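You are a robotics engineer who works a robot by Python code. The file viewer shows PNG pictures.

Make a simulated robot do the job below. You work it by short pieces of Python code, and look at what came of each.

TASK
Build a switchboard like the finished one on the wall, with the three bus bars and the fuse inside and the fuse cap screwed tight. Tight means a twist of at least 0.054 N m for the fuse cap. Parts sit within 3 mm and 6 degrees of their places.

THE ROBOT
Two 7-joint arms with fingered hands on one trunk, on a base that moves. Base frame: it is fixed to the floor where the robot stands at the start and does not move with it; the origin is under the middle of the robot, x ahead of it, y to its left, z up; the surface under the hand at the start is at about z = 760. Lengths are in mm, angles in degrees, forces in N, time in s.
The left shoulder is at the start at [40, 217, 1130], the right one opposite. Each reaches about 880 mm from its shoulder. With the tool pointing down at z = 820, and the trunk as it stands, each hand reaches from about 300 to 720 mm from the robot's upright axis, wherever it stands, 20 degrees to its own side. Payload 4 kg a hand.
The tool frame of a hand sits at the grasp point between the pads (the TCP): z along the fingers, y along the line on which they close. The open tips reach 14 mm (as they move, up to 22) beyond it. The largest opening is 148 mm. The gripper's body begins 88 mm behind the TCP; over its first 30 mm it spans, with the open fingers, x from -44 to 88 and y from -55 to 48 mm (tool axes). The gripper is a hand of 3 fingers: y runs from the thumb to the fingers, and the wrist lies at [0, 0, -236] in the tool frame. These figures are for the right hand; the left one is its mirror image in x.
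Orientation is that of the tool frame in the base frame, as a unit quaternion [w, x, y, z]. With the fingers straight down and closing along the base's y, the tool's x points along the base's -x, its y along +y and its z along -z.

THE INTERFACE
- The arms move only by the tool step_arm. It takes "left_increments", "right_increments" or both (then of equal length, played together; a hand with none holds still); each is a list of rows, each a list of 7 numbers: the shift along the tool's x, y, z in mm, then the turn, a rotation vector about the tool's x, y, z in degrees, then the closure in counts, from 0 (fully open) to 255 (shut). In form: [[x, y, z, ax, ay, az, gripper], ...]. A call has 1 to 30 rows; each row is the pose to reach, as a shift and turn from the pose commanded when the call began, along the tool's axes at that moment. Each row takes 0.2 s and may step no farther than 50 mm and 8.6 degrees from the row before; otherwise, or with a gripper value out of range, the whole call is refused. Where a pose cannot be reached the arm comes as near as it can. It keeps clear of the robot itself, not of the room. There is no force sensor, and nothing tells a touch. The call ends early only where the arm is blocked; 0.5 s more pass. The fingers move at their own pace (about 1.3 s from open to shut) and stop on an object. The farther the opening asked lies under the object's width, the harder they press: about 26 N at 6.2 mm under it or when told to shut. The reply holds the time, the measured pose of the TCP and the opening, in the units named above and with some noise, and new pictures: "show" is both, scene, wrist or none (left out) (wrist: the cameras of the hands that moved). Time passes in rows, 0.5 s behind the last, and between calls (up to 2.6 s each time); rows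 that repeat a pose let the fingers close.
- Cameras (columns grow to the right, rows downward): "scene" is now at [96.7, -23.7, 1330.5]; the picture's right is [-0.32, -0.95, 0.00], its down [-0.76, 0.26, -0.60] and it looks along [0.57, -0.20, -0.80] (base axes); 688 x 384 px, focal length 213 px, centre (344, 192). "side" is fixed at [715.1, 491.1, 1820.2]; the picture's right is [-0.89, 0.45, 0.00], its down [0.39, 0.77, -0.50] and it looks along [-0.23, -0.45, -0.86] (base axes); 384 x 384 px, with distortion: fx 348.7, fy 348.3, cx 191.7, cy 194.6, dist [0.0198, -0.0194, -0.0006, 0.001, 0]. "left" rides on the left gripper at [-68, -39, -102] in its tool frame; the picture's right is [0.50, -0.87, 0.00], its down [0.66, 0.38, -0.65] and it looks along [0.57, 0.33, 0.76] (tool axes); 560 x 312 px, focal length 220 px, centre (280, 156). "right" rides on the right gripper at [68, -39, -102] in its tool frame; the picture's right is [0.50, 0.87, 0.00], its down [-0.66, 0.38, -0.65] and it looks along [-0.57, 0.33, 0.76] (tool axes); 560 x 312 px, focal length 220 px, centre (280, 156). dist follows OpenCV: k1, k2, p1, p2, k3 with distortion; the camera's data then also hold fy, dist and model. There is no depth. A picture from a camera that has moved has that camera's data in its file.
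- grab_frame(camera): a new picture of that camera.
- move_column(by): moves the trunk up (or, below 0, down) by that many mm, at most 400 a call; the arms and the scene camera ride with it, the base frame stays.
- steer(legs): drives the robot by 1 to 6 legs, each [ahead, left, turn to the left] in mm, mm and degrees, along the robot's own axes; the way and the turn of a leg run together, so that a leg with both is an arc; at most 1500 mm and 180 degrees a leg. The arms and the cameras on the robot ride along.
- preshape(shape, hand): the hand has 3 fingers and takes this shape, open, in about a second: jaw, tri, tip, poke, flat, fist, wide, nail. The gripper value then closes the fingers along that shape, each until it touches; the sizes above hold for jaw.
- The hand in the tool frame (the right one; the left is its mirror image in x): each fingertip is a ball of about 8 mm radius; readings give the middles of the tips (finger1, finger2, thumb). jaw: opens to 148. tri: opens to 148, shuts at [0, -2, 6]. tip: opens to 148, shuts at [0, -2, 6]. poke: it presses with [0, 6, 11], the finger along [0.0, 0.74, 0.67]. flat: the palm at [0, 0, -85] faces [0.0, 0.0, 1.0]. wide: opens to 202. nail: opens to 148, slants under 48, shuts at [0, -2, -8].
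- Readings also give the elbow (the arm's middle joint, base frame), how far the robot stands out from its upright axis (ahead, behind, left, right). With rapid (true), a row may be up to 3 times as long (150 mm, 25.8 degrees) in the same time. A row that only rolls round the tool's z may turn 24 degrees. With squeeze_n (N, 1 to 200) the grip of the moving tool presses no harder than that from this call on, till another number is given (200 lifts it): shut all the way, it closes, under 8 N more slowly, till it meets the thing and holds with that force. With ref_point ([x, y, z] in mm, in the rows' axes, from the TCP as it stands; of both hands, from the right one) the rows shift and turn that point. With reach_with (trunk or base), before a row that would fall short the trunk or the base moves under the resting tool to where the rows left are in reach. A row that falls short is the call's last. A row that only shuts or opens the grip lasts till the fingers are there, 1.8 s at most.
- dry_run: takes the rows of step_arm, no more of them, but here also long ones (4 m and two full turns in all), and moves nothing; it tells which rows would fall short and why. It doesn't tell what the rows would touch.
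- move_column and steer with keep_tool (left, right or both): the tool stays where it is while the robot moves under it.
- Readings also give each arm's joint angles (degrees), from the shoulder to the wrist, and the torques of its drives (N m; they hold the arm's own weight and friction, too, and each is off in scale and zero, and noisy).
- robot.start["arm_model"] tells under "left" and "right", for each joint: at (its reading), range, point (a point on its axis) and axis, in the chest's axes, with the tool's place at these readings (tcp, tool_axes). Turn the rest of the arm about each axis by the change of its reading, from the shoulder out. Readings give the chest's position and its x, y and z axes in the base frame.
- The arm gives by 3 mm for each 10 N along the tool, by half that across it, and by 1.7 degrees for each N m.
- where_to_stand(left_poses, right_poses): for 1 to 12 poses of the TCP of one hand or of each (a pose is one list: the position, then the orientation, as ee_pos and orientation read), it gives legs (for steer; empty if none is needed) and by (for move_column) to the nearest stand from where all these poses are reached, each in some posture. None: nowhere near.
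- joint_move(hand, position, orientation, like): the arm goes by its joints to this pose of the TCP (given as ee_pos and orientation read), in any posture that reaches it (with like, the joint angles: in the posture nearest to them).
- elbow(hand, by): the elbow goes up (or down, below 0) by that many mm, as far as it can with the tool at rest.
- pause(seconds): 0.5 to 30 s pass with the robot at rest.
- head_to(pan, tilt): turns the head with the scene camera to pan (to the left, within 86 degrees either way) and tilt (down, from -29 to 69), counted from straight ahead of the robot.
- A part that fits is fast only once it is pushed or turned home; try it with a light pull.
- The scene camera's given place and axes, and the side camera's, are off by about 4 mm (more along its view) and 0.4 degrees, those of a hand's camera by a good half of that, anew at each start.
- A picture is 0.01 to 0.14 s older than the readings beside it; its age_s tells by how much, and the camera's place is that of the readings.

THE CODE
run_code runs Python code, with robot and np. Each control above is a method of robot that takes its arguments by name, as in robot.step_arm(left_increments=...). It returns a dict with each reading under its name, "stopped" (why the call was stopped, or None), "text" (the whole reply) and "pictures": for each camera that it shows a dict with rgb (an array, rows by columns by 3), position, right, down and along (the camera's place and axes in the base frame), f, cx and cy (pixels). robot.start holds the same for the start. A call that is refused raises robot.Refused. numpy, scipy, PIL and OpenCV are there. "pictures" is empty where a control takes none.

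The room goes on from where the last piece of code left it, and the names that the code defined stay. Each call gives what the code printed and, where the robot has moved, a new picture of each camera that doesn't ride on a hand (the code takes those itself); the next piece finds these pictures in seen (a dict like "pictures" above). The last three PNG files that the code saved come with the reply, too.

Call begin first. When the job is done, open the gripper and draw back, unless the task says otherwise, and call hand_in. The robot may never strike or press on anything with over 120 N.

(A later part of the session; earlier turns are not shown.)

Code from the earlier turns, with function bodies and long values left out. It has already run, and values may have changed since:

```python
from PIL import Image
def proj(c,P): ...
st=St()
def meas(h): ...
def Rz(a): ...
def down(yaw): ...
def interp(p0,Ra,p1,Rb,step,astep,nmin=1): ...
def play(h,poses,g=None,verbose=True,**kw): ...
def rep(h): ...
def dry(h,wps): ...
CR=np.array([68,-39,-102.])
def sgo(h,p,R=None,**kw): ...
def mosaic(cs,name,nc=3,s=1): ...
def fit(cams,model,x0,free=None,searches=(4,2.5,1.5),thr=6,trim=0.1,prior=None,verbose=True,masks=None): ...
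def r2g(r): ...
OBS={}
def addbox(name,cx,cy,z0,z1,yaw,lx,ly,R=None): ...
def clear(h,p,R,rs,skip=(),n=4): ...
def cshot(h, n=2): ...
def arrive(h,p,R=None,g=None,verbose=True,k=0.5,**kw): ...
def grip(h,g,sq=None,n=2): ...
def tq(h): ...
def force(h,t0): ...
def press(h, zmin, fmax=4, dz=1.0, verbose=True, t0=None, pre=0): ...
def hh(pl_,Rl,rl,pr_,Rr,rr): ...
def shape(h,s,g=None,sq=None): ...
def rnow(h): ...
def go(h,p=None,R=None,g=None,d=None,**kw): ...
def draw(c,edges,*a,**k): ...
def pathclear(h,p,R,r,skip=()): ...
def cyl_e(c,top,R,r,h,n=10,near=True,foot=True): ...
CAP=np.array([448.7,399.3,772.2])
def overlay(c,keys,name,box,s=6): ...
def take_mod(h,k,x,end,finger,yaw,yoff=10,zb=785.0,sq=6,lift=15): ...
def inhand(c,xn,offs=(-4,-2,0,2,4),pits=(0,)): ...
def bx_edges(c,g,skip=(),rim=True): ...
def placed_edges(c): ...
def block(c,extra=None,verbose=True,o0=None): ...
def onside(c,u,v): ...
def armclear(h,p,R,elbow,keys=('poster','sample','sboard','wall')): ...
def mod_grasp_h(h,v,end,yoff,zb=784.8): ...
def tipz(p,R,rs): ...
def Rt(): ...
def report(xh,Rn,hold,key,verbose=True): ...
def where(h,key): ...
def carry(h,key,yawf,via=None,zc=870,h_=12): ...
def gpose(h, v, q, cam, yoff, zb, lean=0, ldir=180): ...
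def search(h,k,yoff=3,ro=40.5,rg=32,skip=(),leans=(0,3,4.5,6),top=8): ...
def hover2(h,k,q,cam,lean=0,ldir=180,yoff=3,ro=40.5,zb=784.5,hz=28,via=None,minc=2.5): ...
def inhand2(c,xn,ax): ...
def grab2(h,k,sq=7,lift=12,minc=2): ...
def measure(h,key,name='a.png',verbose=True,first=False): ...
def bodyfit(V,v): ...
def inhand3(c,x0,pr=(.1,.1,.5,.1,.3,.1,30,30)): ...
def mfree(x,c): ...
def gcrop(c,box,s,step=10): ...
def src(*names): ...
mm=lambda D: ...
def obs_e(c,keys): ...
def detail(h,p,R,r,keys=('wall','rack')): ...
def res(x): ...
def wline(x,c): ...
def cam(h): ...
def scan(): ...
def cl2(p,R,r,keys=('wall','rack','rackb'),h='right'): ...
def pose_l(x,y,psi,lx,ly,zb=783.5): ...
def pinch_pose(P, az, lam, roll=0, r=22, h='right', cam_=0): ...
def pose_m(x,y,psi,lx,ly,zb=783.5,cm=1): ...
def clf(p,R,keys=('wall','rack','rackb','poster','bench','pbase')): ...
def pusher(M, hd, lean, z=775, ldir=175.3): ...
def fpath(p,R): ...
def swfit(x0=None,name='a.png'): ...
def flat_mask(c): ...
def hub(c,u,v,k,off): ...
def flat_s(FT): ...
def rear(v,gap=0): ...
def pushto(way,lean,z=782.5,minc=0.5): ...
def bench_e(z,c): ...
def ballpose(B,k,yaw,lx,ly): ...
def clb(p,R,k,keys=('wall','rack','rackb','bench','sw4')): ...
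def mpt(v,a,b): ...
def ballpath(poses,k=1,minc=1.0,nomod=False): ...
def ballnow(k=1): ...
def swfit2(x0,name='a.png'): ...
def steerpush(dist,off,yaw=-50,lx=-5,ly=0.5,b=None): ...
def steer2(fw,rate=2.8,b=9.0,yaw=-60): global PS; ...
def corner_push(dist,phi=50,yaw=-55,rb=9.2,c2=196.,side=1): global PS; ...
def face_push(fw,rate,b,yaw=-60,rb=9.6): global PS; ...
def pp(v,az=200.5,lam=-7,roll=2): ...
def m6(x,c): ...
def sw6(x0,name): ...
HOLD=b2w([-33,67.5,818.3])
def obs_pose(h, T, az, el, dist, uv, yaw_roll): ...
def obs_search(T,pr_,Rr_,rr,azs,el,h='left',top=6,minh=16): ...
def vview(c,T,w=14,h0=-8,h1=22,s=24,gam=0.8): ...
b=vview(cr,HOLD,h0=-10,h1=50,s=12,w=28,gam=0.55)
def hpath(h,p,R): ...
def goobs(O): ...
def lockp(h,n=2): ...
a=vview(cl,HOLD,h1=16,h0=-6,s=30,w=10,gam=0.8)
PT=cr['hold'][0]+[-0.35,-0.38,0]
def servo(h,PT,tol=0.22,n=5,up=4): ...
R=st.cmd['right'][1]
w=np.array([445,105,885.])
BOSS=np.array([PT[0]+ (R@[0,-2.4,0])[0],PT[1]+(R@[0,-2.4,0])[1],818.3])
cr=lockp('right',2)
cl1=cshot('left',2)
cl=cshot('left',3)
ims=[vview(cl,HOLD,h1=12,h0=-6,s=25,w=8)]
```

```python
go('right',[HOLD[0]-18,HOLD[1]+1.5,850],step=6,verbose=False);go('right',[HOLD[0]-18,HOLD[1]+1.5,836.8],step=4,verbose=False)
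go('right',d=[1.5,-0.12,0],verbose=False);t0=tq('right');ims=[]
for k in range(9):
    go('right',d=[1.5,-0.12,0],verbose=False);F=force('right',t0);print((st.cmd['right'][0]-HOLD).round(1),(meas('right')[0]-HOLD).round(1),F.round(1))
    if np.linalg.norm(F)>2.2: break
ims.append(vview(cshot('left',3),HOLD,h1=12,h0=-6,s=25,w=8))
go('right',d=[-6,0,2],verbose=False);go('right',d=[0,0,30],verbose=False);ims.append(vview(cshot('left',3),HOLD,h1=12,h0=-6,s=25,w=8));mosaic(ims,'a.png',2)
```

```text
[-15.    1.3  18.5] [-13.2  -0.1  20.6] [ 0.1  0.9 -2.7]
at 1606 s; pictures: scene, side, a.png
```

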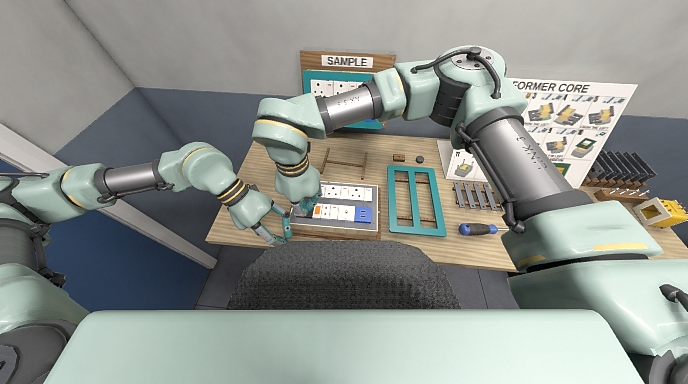

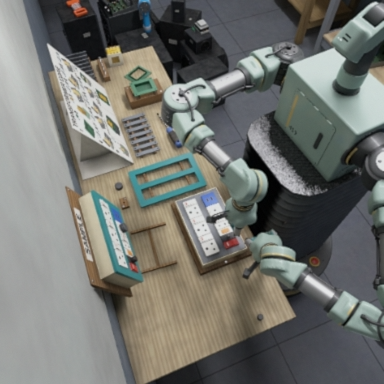

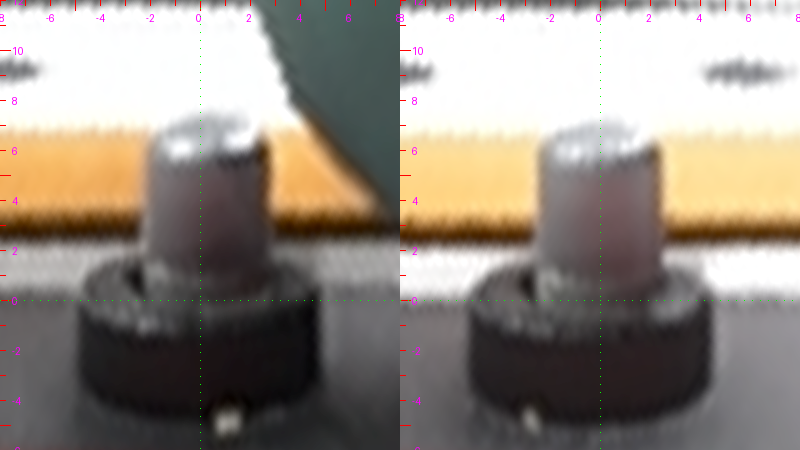

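```python
go('right',[HOLD[0]-19,HOLD[1]+1.5,850],step=6,verbose=False);go('right',[HOLD[0]-19,HOLD[1]+1.5,836.8],step=4,verbose=False)
go('right',d=[2,-0.16,0],verbose=False);go('right',d=[2,-0.16,0],verbose=False);t0=tq('right');ims=[]
for k in range(7):
    go('right',d=[1.5,-0.12,0],verbose=False);F=force('right',t0);print((st.cmd['right'][0]-HOLD).round(1),(meas('right')[0]-HOLD).round(1),F.round(1))
    ims.append(vview(cshot('left',2),HOLD,h1=12,h0=-6,s=20,w=8))
    if F[0]<-2.2: break
go('right',d=[-7,0,2],verbose=False);go('right',d=[0,0,30],verbose=False);ims.append(vview(cshot('left',3),HOLD,h1=12,h0=-6,s=20,w=8));mosaic(ims,'a.png',4)
```

```text
[-13.5   1.1  18.5] [-14.5   1.3  20. ] [-0.2  0.6 -1.6]
[-12.    0.9  18.5] [-11.6   0.9  20.6] [-0.1  0.2 -0. ]
[-10.5   0.8  18.5] [-12.3   0.4  19.8] [-0.1 -0.1  0.4]
[-9.   0.7 18.5] [-8.4  1.1 20.9] [-0.3  0.3 -0.8]
[-7.5  0.6 18.5] [-7.4  0.5 20.7] [-0.2  0.   0.6]
[-6.   0.5 18.5] [-5.2  0.2 19.7] [-0.6  0.5  0.2]
[-4.5  0.3 18.5] [-3.6 -0.2 20. ] [-1.7  2.   0.6]
at 1614 s; pictures: scene, side, a.png
```

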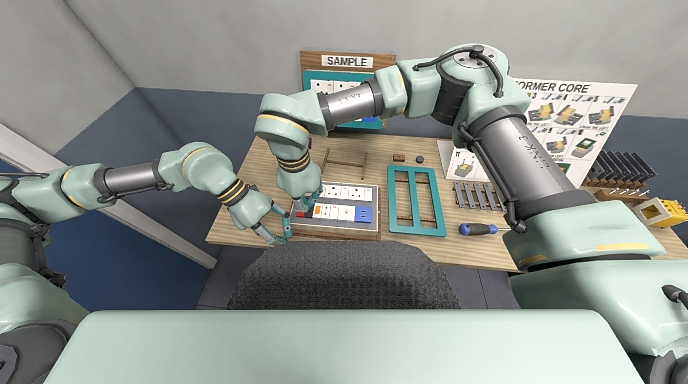

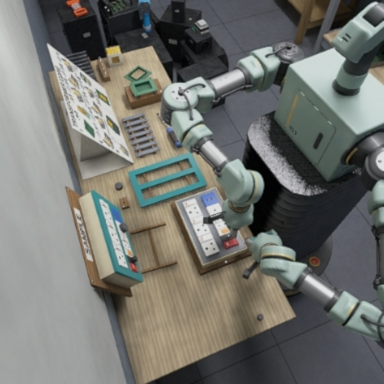

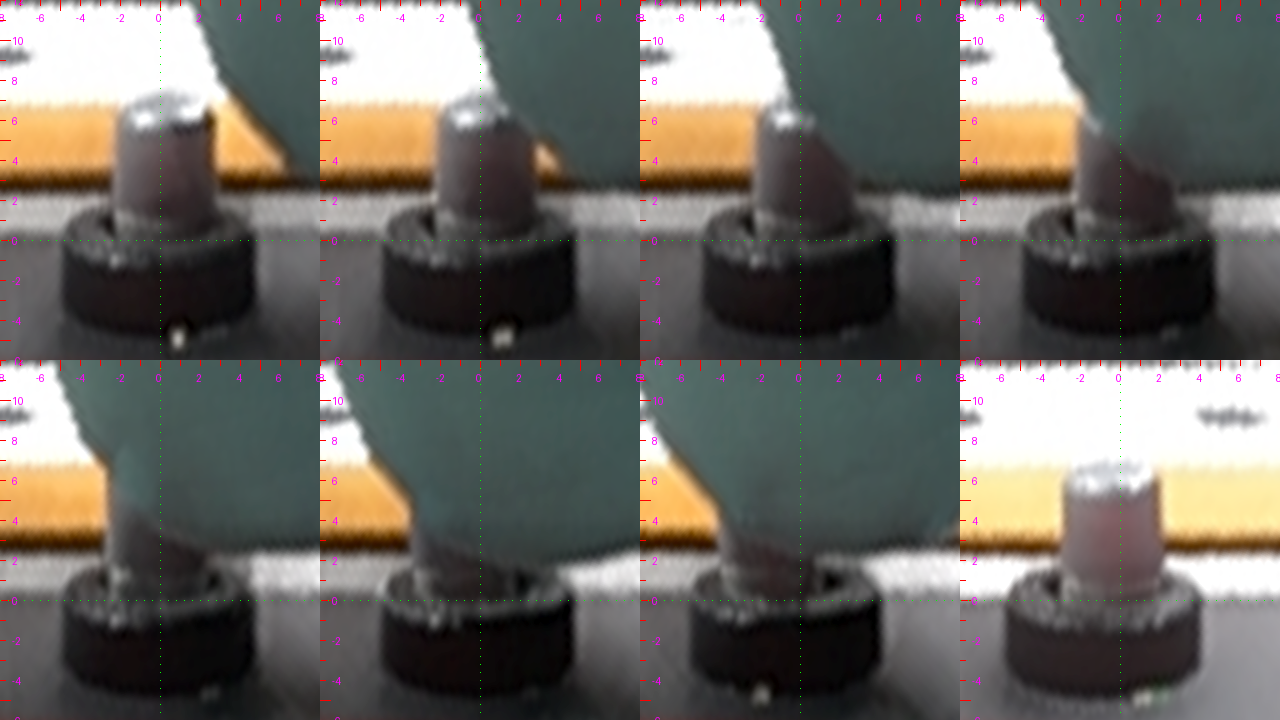

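```python
P=HOLD+[0.5,0,0]-Rz(55)@[3.5,0,0]
go('right',[P[0],P[1],850],step=8,verbose=False);go('right',[P[0],P[1],845],step=3,verbose=False)
L=press('right',818,25,dz=1.75);cl1=cshot('left',2);print(st.last['right_fingertips'])
go('right',[P[0],P[1],856],step=5,hold=1,verbose=False);cl=cshot('left',3)
mosaic([vview(k,HOLD,h1=14,h0=-6,s=25,w=12) for k in(cl1,cl)],'a.png',2)
```

```text
cmd z, read z, fk z, F
 [[841.5 842.7 846.   -0.2  -0.1   0.2]
 [839.8 840.6 843.8  -0.    0.   -0.3]
 [838.  839.6 842.7   0.1   0.3   0.4]
 [836.2 839.4 843.    0.2  -0.8   4.9]
 [834.5 839.  841.6  -0.4  -0.7   8.9]
 [832.8 838.9 841.7  -0.5  -0.5  11.1]
 [831.  839.9 840.2   0.5   0.3  15.7]
 [829.2 839.7 839.7  -0.2   1.1  17.9]
 [827.5 838.1 839.7   0.5   1.5  21.8]
 [825.8 837.6 838.7   0.8   2.   23.8]
 [824.  837.6 840.4  -0.    2.3  26.2]]
[[1.3, 6.1, 5.5], [-4.0, 3.2, 4.5], [-0.5, 0.0, 2.9]]
at 1624 s; pictures: scene, side, a.png
```

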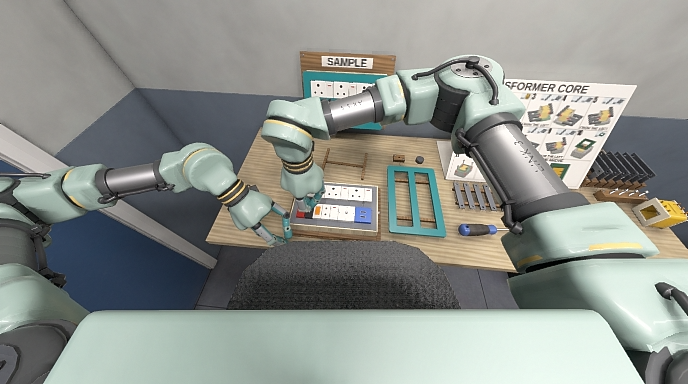

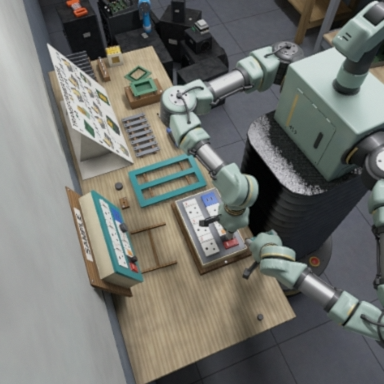

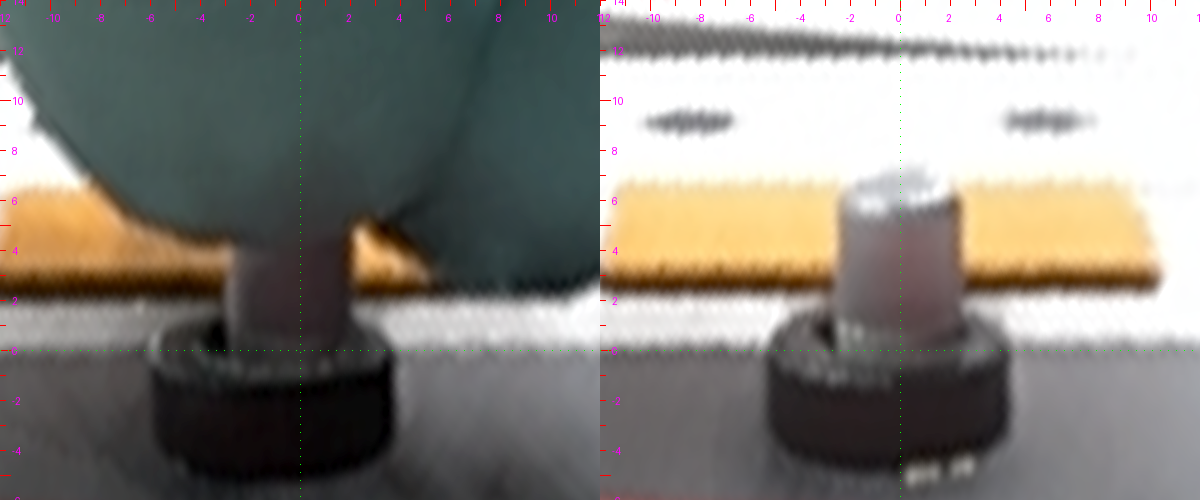

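```python
go('right',d=[0,0,30],verbose=False);sgo('right',[440,-80,910],down(100),verbose=False)
p0,R0_=st.cmd['left'];sgo('left',p0+[0,45,40],R0_,verbose=False)
grip('left',r2g(26),200)
sgo('left',[430,340,860],down(100),verbose=False)
CZ=[]
for yw in(100,195):
    p=np.array(CAP)+[0,0,30];print(pathclear('left',p,down(yw),26));arrive('left',p,down(yw),step=15);CZ.append(cshot('left',4))
mosaic([np.asarray(gcrop(c,(255,95,305,145),14,5)) for c in CZ],'a.png',2);print([proj(c,CAP).round(1) for c in CZ])
im=np.asarray(Image.open('a.png')).astype(float);Image.fromarray((255*(im/255)**0.6).astype(np.uint8)).save('a.png')
```

```text
left grip 192.97297297297297 w 37.0 tips [[-21.6, 13.5, 5.9], [21.4, 11.3, 6.1], [0.3, -25.8, 6.5]]
(19.3, 'cap')
left t1632 p [447.5 399.1 803.2] err [-1.2 -0.2  1. ] aerr [-0.01  0.16  0.14] yaw 100.1 w 37.7 q [80, 65, -93, 116, -129, 98, 31]
(19.2, 'cap')
left t1636 p [449.9 398.9 803.1] err [ 1.2 -0.4  0.9] aerr [ 0.    0.   -0.05] yaw -165.1 w 37.7 q [72, 65, -81, 116, -133, 105, 122]
[array([278.2, 117.2]), array([278.2, 117.2])]
at 1636 s; pictures: scene, side, a.png
```

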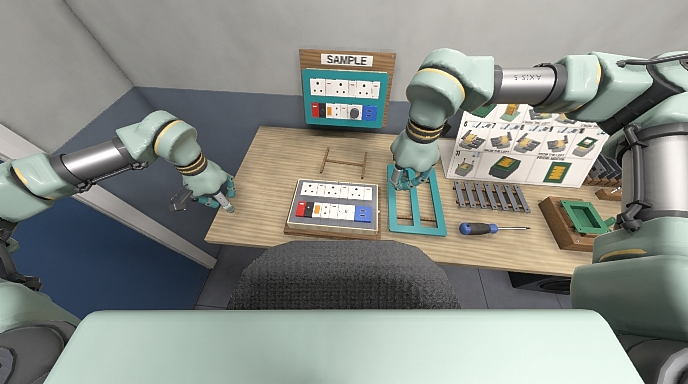

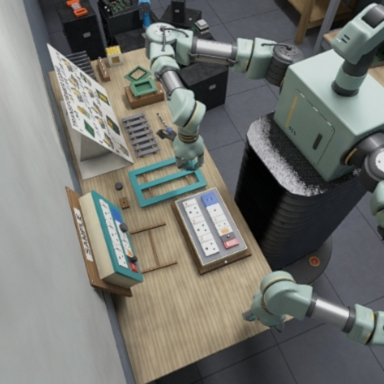

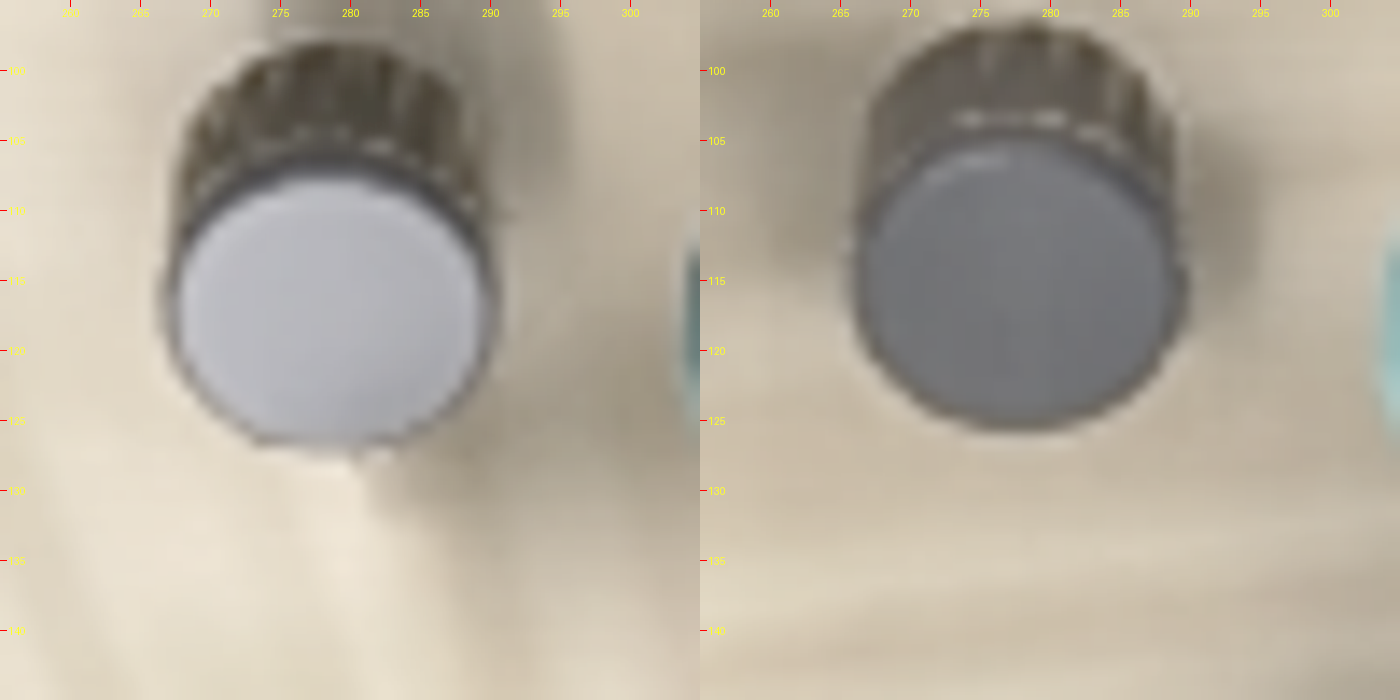

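```python
cm=lambda x,c:cyl_e(c,np.array([x[0],x[1],x[2]]),np.eye(3),x[3],12,near=False)
for c in CZ: fit([c],cm,[*CAP,8.15],free=[0,1,3],searches=(3,2,1.5),thr=4)
xc=fit(CZ,cm,[*CAP,8.15],searches=(3,2,1.5),thr=4)
go('left',d=[0,0,50],verbose=False);shape('left','nail');grip('left',r2g(24),7)
arrive('left',[xc[0],xc[1],790],down(195),step=15);c=cshot('left',3)
x=fit([c],cm,xc,free=[0,1],searches=(3,2,1.5),thr=4);draw(c,cm(x,c),8,box=(230,85,330,175),pts=fit.pts[0]).save('a.png')
```

```text
fit [448.83 399.12 772.2    8.26] n 38 mad 0.23 inl 0.79
fit [447.49 399.21 772.2    8.22] n 38 mad 0.11 inl 1.00
fit [448.24 398.93 770.91   8.26] n 75 mad 0.24 inl 0.80
left grip 199.86486486486487 w 31.8 tips [[-20.4, 11.9, -9.0], [20.2, 12.0, -7.8], [0.2, -24.1, -7.9]]
left t1642 p [448.4 400.1 790.2] err [0.16 1.17 0.2 ] aerr [ 0.    0.   -0.05] yaw -165.1 w 31.7 q [69, 65, -80, 116, -134, 104, 123]
fit [448.87 398.16 770.91   8.26] n 39 mad 0.20 inl 0.95
at 1643 s; pictures: scene, side, a.png
```

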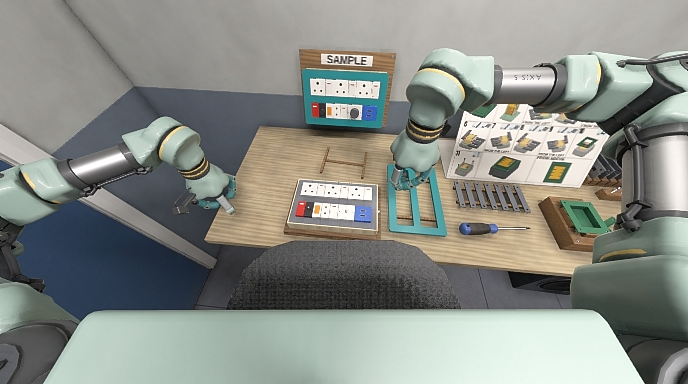

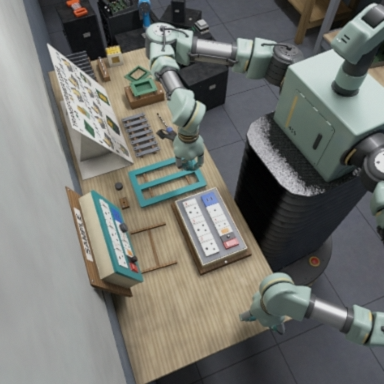

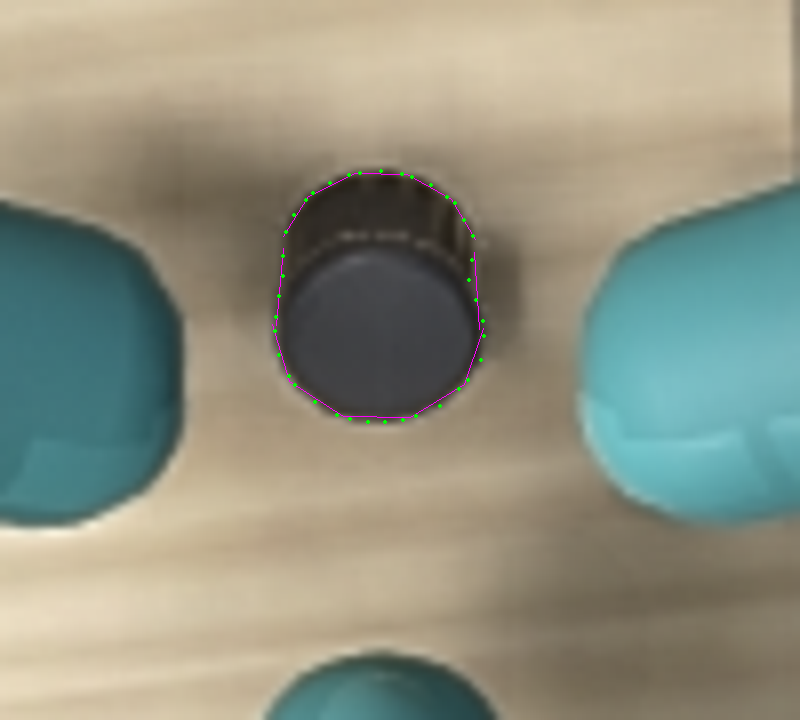

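```python
P=np.array([448.6,398.5,0])
go('left',P+[0,0,772],step=6,verbose=False);go('left',P+[0,0,765],step=3,verbose=False)
L=press('left',755,2.2,dz=1.0)
zt=L[-1,0]+L[-1,5]/2.0;print('touch',zt)
go('left',P+[0,0,zt+6],verbose=False);go('left',P+[0,0,zt+2.3],hold=1,verbose=False);c0=cshot('left',3);x0=fit([c0],cm,[*P[:2],771.5,8.2],free=[0,1],searches=(3,2,1.5),thr=4);print(x0[:3]-st.cmd['left'][0]);rep('left')
draw(c0,cm(x0,c0),8,box=(230,105,330,195),pts=fit.pts[0]).save('a.png')
```

```text
cmd z, read z, fk z, F
 [[763.  762.1 764.6   0.1   0.1  -0.1]
 [762.  762.  764.6  -0.   -0.    0.4]
 [761.  760.1 762.4   0.8  -0.5  -1.3]
 [760.  759.8 762.5   0.1  -0.    1.2]
 [759.  759.7 761.7  -0.4   0.3   2.9]]
touch 760.4406663761669
fit [449.06 399.64 771.5    8.2 ] n 44 mad 0.27 inl 0.89
[0.46 1.14 8.76]
left t1649 p [448.6 398.3 761.3] err [ 0.   -0.2  -1.44] aerr [ 0.    0.   -0.05] yaw -165.1 w 32.0 q [66, 64, -81, 114, -136, 99, 124]
at 1649 s; pictures: scene, side, a.png
```

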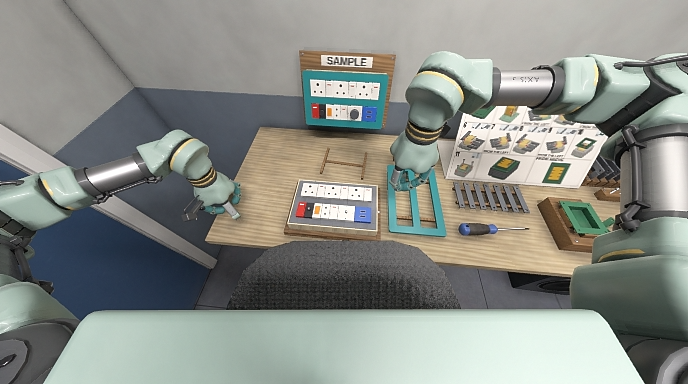

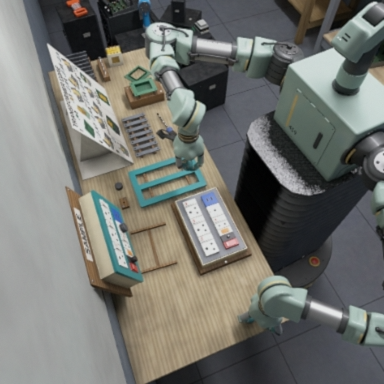

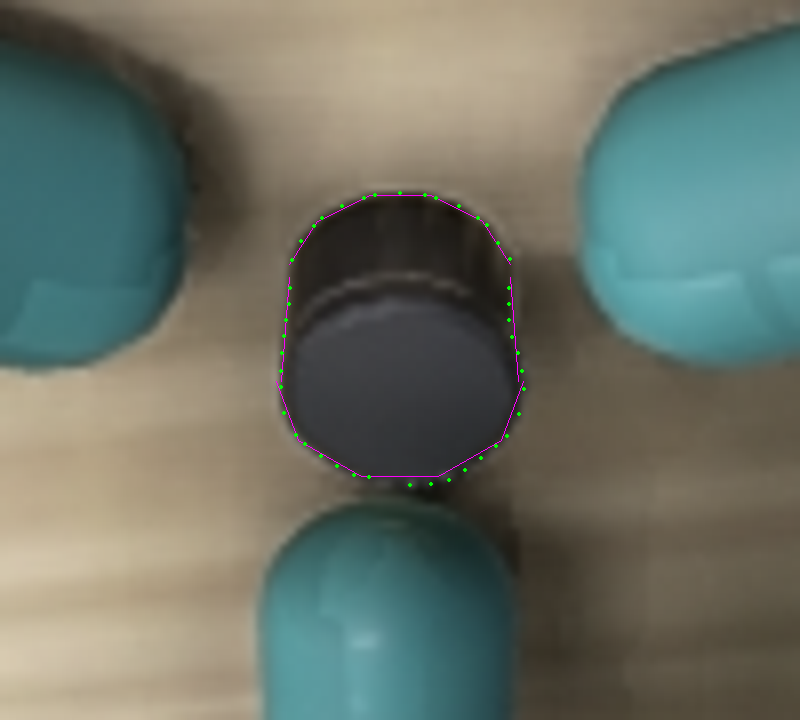

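```python
go('left',d=[0.4,1.0,0.3],verbose=False)
grip('left',255,7,n=5);c1=cshot('left',3)
go('left',d=[0,0,15],step=5,hold=2,verbose=False);print(st.last['left_fingertips'],rnow('left'));c2=cshot('left',3)
mosaic([gcrop(k,(245,115,315,185),10,5) for k in(c1,c2)],'a.png',2);rep('left')
```

```text
left grip 255 w 14.6 tips [[-12.5, 5.8, -9.0], [12.5, 6.4, -9.3], [0.6, -14.7, -9.5]]
[[-12.5, 5.8, -9.0], [12.5, 6.4, -9.3], [0.6, -14.7, -9.5]] [np.float64(13.780058055030102), np.float64(14.04314779527724), np.float64(14.712239802287074)]
left t1653 p [449.3 399.7 777.9] err [ 0.3   0.2  -0.14] aerr [ 0.    0.   -0.05] yaw -165.1 w 14.6 q [68, 64, -81, 115, -135, 101, 124]
at 1653 s; pictures: scene, side, a.png
```

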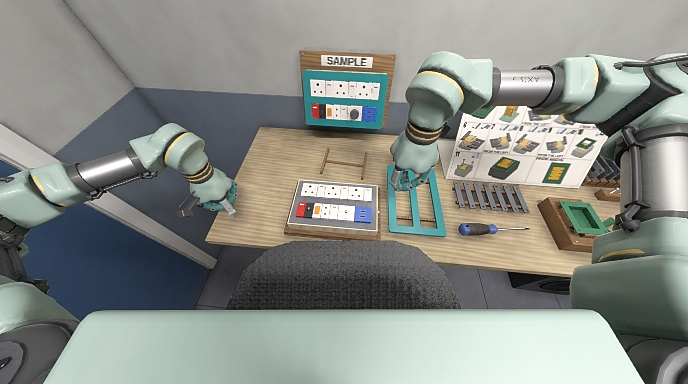

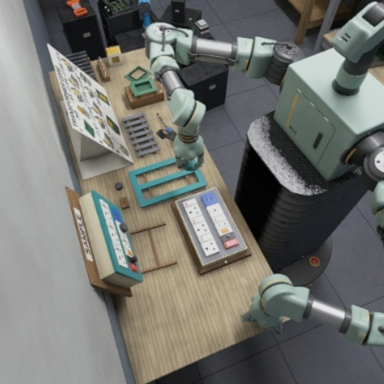

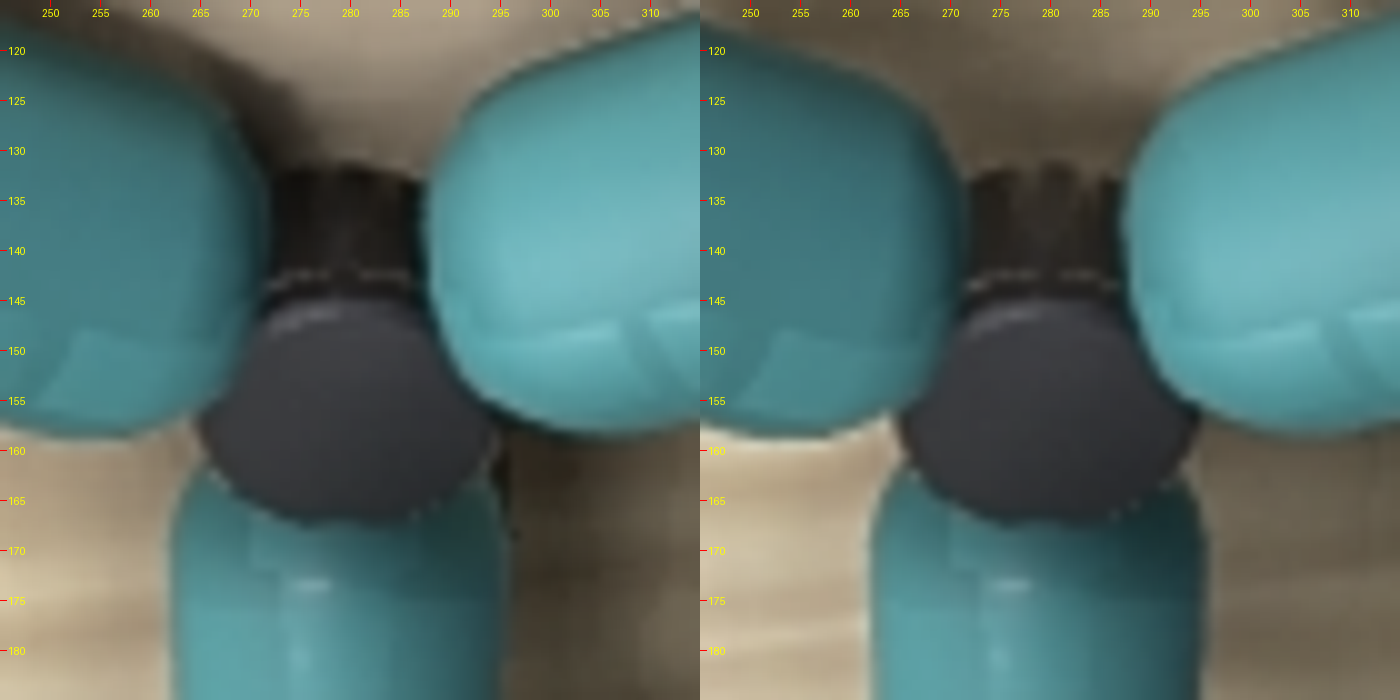

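```python
OBS.pop('cap',None)
go('left',d=[0,0,80],step=15,verbose=False)
sgo('left',[HOLD[0]+0.4,HOLD[1],858],down(205),step=15,verbose=False);arrive('left',[HOLD[0]+0.4,HOLD[1],836],down(205),step=6)
p=np.array([HOLD[0],HOLD[1],818.])
print(dry('left',[(p,down(y)) for y in(205,150,100,50,0,-40,-60,-75,-90,-105)]))
for y in(215,225,235): print(y,dry('left',[(p,down(y))])[:120])
def obs_search2(T,poses,azs,el,h='right',top=8,minh=14):
    out=[]
    for az in azs:
        for uv in[(u,v) for u in(60,110,450,500) for v in(30,70)]:
            for roll in(-40,-20,0,20,40):
                for dist in range(120,260,10):
                    p,R=obs_pose(h,T,az,el,dist,uv,roll)
                    if np.degrees(np.arccos(-R[2,2]))>62: break
                    k=min(hh(a,b,27,p,R,10) for a,b in poses)
                    if k>minh:
                        if clear(h,p,R,10,n=1)[0][0]>12:
                            z=(np.asarray(T)-p-R@CR)@(R@np.array([-0.57,0.33,0.76]));out.append((round(z),az,dist,uv,roll,round(k),round(np.degrees(np.arccos(-R[2,2]))),p.round().tolist(),(p-R[:,2]*236).round().tolist()))
                        break
    for o in sorted(out)[:top]: print(o)
obs_search2(HOLD,[(p+[0,0,dz],down(y)) for y in range(-75,210,35) for dz in(0,)]+[(p+[0,0,18],down(205))],(-90,-60),11,top=6)
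obs_search2(HOLD,[(p+[0,0,dz],down(205)) for dz in(0,18)],(-10,-25),11,top=4)
```

```text
left t1661 p [420.9 153.9 835.5] err [ 0.58 -0.46 -0.5 ] aerr [ 0.27 -0.17  0.29] yaw -154.7 w 14.5 q [74, 29, -80, 124, -144, 124, 164]
left hand would fall short: row 5, 6, 7, 8, 9, 10 (row 5: joint 5, 7 at its end (1 is at the shoulder); short by 3.0 mm and 127.0 degrees; another posture of the arm reaches the last pose; with reach_with the robot looks for a place from which the rows are in reach)
left fingertips at the last pose, as now bent (base frame): [[423.0, 141.0, 826.0], [429.0, 164.0, 826.0], [406.0, 158.0, 826.0]]
215 every row is in reach
left fingertips at the last pose, as now bent (base frame): [[414.0, 142.0, 826.0], [433.0, 156.0,
225 every row is in reach
left fingertips at the last pose, as now bent (base frame): [[416.0, 141.0, 826.0], [433.0, 158.0,
235 every row is in reach
left fingertips at the last pose, as now bent (base frame): [[418.0, 141.0, 826.0], [432.0, 161.0,
(112, -90, 170, (60, 30), -20, 19, 40, [329.0, 68.0, 808.0], [383.0, -75.0, 988.0])
(119, -90, 180, (500, 30), 40, 15, 50, [515.0, 64.0, 842.0], [413.0, -84.0, 995.0])
(119, -60, 180, (500, 30), 40, 18, 50, [547.0, 124.0, 842.0], [533.0, -56.0, 995.0])
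(123, -90, 180, (60, 70), -20, 15, 37, [332.0, 61.0, 809.0], [390.0, -69.0, 998.0])
(125, -90, 190, (60, 30), -40, 23, 50, [326.0, 55.0, 844.0], [427.0, -94.0, 997.0])
(130, -90, 180, (110, 30), -20, 18, 46, [335.0, 69.0, 822.0], [382.0, -95.0, 984.0])
(112, -10, 170, (500, 30), 40, 18, 50, [516.0, 234.0, 840.0], [644.0, 108.0, 993.0])
(117, -10, 170, (500, 70), 40, 15, 47, [513.0, 232.0, 838.0], [627.0, 100.0, 998.0])
(119, -25, 180, (500, 30), 40, 20, 50, [542.0, 202.0, 842.0], [633.0, 47.0, 995.0])
(123, -25, 180, (500, 70), 40, 16, 47, [539.0, 201.0, 840.0], [614.0, 44.0, 1000.0])
at 1661 s; pictures: scene, side
```

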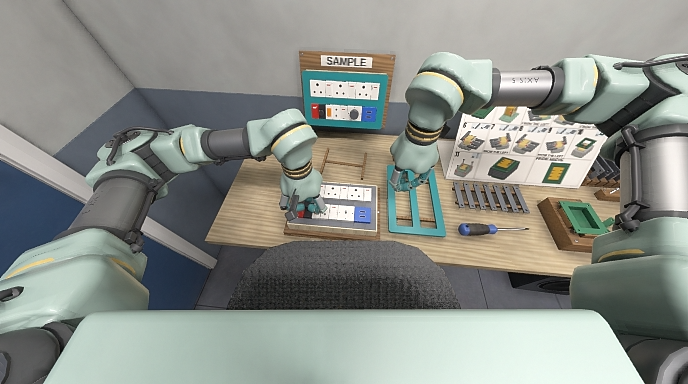

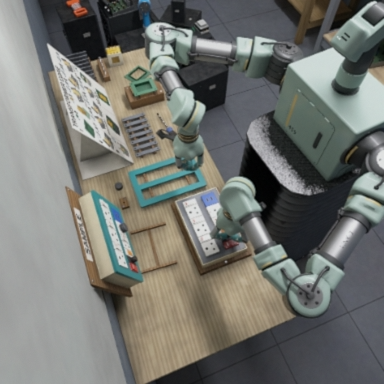

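```python
def hpath(h,p,R):
    o='left' if h=='right' else 'right';po,Ro=st.cmd[o];p0,Ra=st.cmd[h]
    return min((hh(pp,RR,rnow(h),po,Ro,27) if h=='left' else hh(po,Ro,27,pp,RR,rnow(h))) for pp,RR in interp(p0,Ra,np.array(p,float),R,10,5))
def route(h,way,minh=12):
    for p,R in way:
        k=hpath(h,p,R);pc=pathclear(h,p,R,rnow(h));print(round(k),pc);assert k>minh and pc[0]>8
        assert sgo(h,p,R,verbose=False,step=25,hold=1) is not None
    go(h,hold=1,verbose=False)
RA=obs_pose('right',HOLD+[0,0,4],-90,11,178,(65,35),-20);RB=obs_pose('right',HOLD+[0,0,4],-20,11,182,(495,35),40);print(RA[0],RB[0])
route('right',[(np.array([560,40,900.]),RB[1]),(RB[0]+[30,-10,15],RB[1]),RB])
cB=cshot('right',3);a=vview(cB,HOLD,h1=30,h0=-8,s=20,w=18,gam=0.65);print(vview.r)
route('right',[(RB[0]+[30,-10,25],RB[1]),(np.array([520,10,890.]),RB[1]),(np.array([360,20,880.]),RA[1]),RA])
cA=cshot('right',3);b=vview(cA,HOLD,h1=30,h0=-8,s=20,w=18,gam=0.65);print(vview.r);mosaic([a,b],'a.png',2)
cl0=lockp('left',3);print(cl0['hold'][0],cl0['o'])
```

```text
[329.86  61.65 814.89] [537.28 211.15 847.2 ]
105 (21.3, 'sample')
51 (-1.6, 'sample')
Traceback (most recent call last):
  File "code299", line 10, in <module>
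    route('right',[(np.array([560,40,900.]),RB[1]),(RB[0]+[30,-10,15],RB[1]),RB])
    ~~~~~^^^^^^^^^^^^^^^^^^^^^^^^^^^^^^^^^^^^^^^^^^^^^^^^^^^^^^^^^^^^^^^^^^^^^^^^
  File "code299", line 6, in route
    k=hpath(h,p,R);pc=pathclear(h,p,R,rnow(h));print(round(k),pc);assert k>minh and pc[0]>8
                                                                         ^^^^^^^^^^^^^^^^^^
AssertionError
at 1663 s; pictures: scene, side
```

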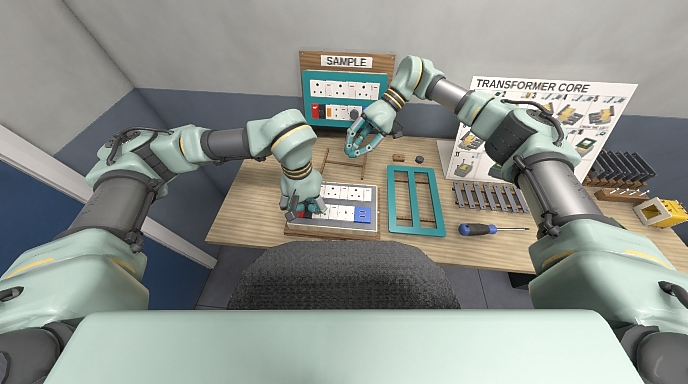

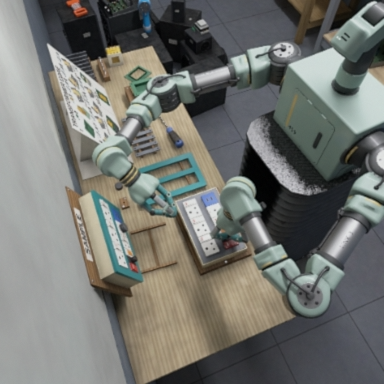

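```python
RB=obs_pose('right',HOLD+[0,0,4],-35,11,182,(495,35),40);print(RB[0],clear('right',*RB,10,n=2))
route('right',[(RB[0]+[8,-25,20],RB[1]),RB])
cB=cshot('right',3);a=vview(cB,HOLD,h1=30,h0=-8,s=20,w=18,gam=0.65);print(vview.r)
route('right',[(RB[0]+[8,-25,25],RB[1]),(np.array([520,10,890.]),RB[1]),(np.array([360,20,880.]),RA[1]),RA])
cA=cshot('right',3);b=vview(cA,HOLD,h1=30,h0=-8,s=20,w=18,gam=0.65);print(vview.r);mosaic([a,b],'a.png',2)
cl0=lockp('left',3);print(cl0['hold'][0],cl0['o'])
```

```text
[547.98 178.84 847.2 ] [(29.5, 'boxtop'), (30.4, 'p00')]
41 (19.5, 'sample')
24 (30.1, 'boxtop')
[ 0.58  0.82 -0.  ]
27 (39.0, 'boxtop')
43 (48.9, 'sample')
61 (50.0, 'p16')
31 (16.1, 'boxtop')
[ 1.  0. -0.]
[420.5  155.15 833.33] [-0.65 -0.78  2.02  0.05  1.04 -0.  ]
at 1673 s; pictures: scene, side, a.png
```

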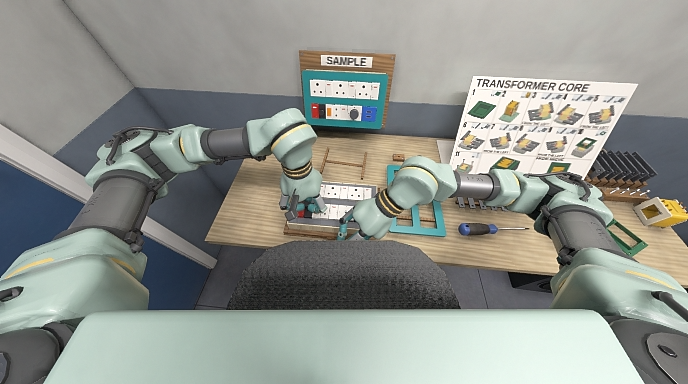

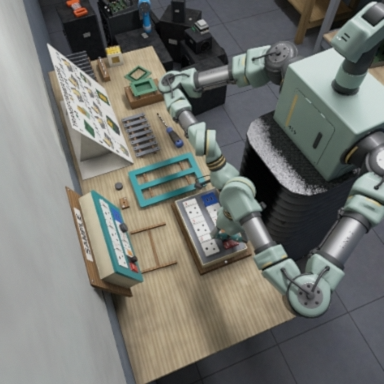

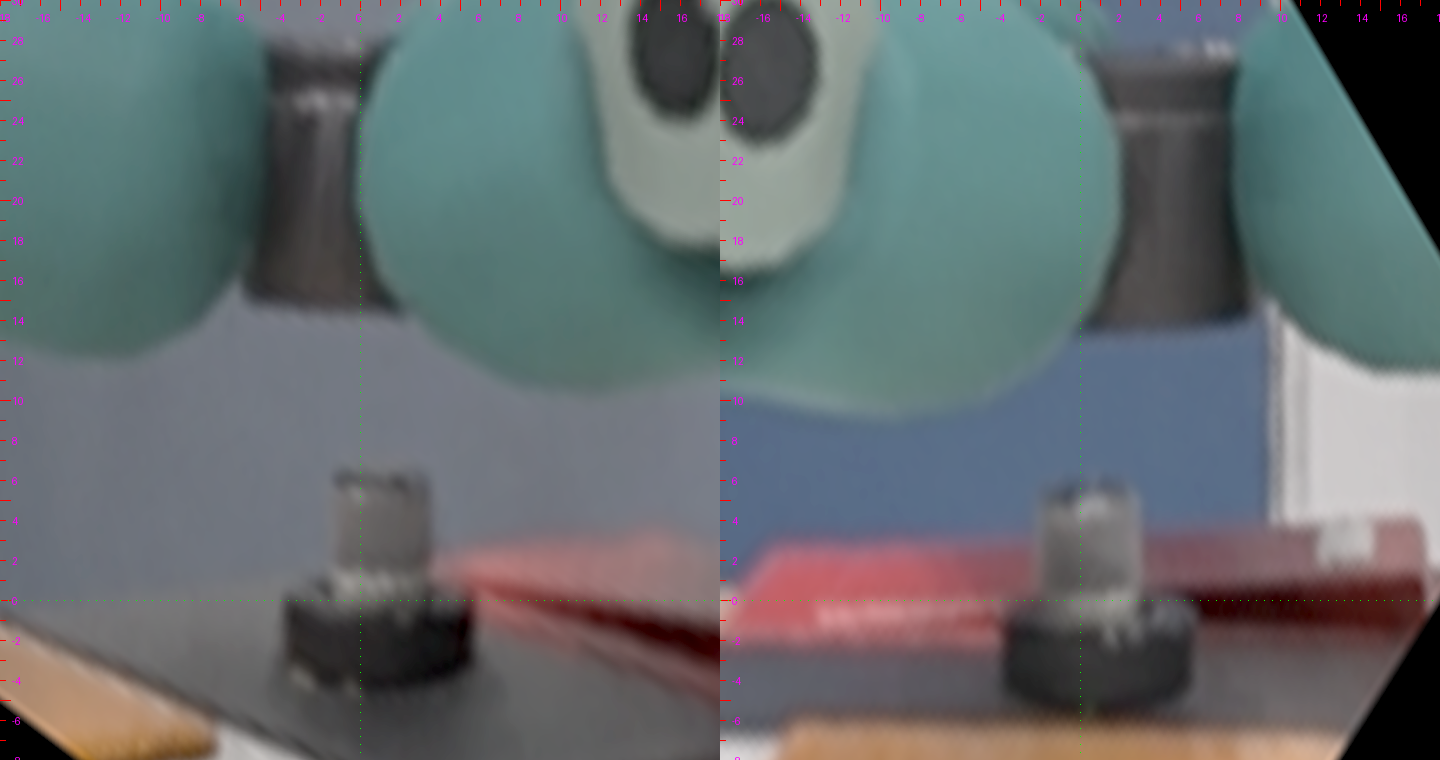

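```python
c=cshot('left',4);a=vview(c,HOLD,h1=46,h0=-16,s=14,w=22,gam=0.5);print(vview.r);a.save('a.png')
g=c['rgb'].astype(float).mean(2)
gcrop(dict(c,rgb=(255*(c['rgb']/255.)**0.5).astype(np.uint8)),(255,100,305,175),12,5).save('b.png');print(proj(c,HOLD),proj(c,st.cmd['left'][0]+[0,0,9.5]),st.cmd['left'][0])
```

```text
[-0.1  -0.99  0.  ]
[278.05 126.64] [277.79 154.58] [420.32 154.36 836.  ]
at 1673 s; pictures: a.png, b.png
```

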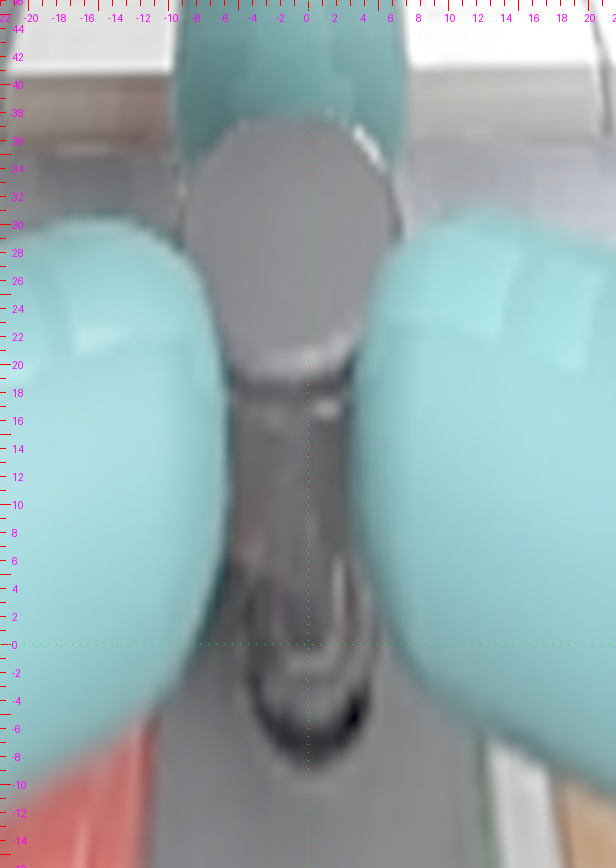

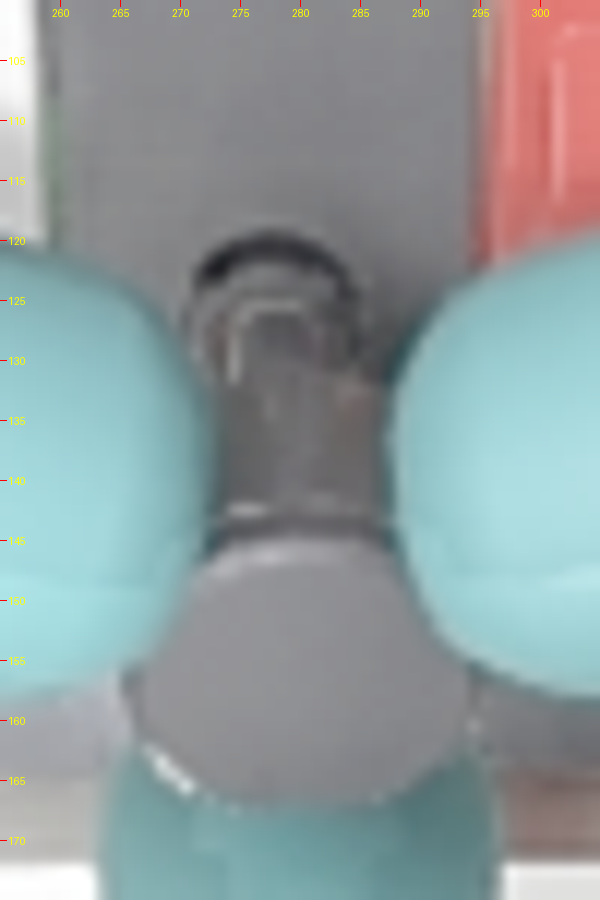

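```python
pc=st.cmd['left'][0]+[0.1,-1.5,-8.5];R=st.cmd['left'][1]
play('left',[(pc+[0,0,dz],R) for dz in(9,7,4.5,2,0,0,0)],verbose=False);rep('left')
c=cshot('left',4);a=vview(c,HOLD,h1=32,h0=-12,s=16,w=18,gam=0.5);cA=cshot('right',3);b=vview(cA,HOLD,h1=32,h0=-12,s=16,w=18,gam=0.6);mosaic([a,b],'a.png',2)
cl0=lockp('left',3);print(cl0['hold'][0],cl0['o'])
```

```text
left t1675 p [420.6 153.4 826.9] err [ 0.18  0.54 -0.6 ] aerr [ 0.32 -0.4   0.07] yaw -154.9 w 14.2 q [73, 29, -80, 124, -145, 124, 164]
[420.39 154.59 825.08] [-0.27 -1.76  1.86 -0.07  1.14 -0.03]
at 1675 s; pictures: scene, side, a.png
```

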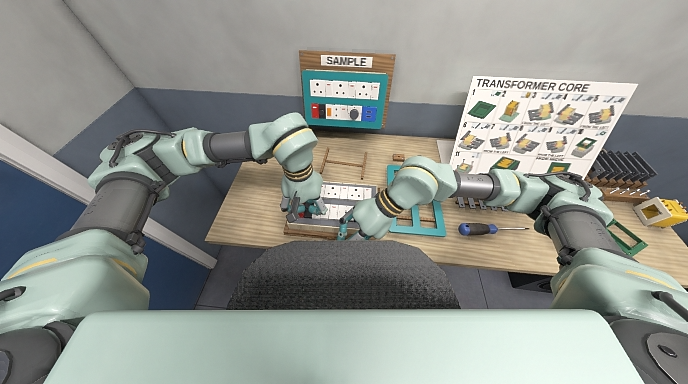

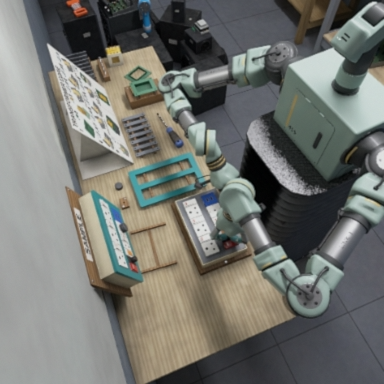

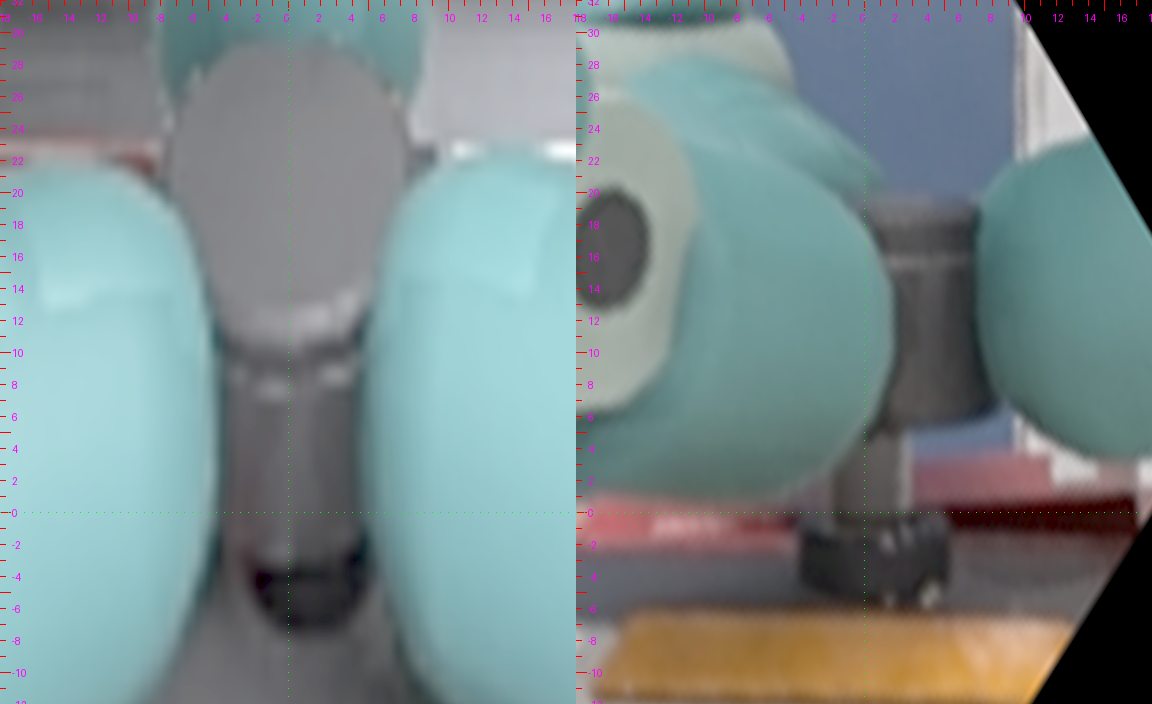

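```python
PC=cl0['hold'][0]+[0.2,-1.15,0]
c=servo('left',PC,0.3,n=6,up=4)
c=cshot('left',4);a=vview(c,HOLD,h1=32,h0=-12,s=16,w=18,gam=0.5);cA=cshot('right',3);b=vview(cA,HOLD,h1=32,h0=-12,s=16,w=18,gam=0.6);mosaic([a,b],'a.png',2);rep('left')
```

```text
err [ 0.2  -1.15 -0.  ]
err [-0.24 -0.05  0.08]
left t1676 p [421.6 152.7 828.5] err [1.06 0.53 1.  ] aerr [ 0.21 -0.42  0.29] yaw -154.7 w 14.3 q [73, 29, -80, 124, -145, 124, 164]
at 1676 s; pictures: scene, side, a.png
```

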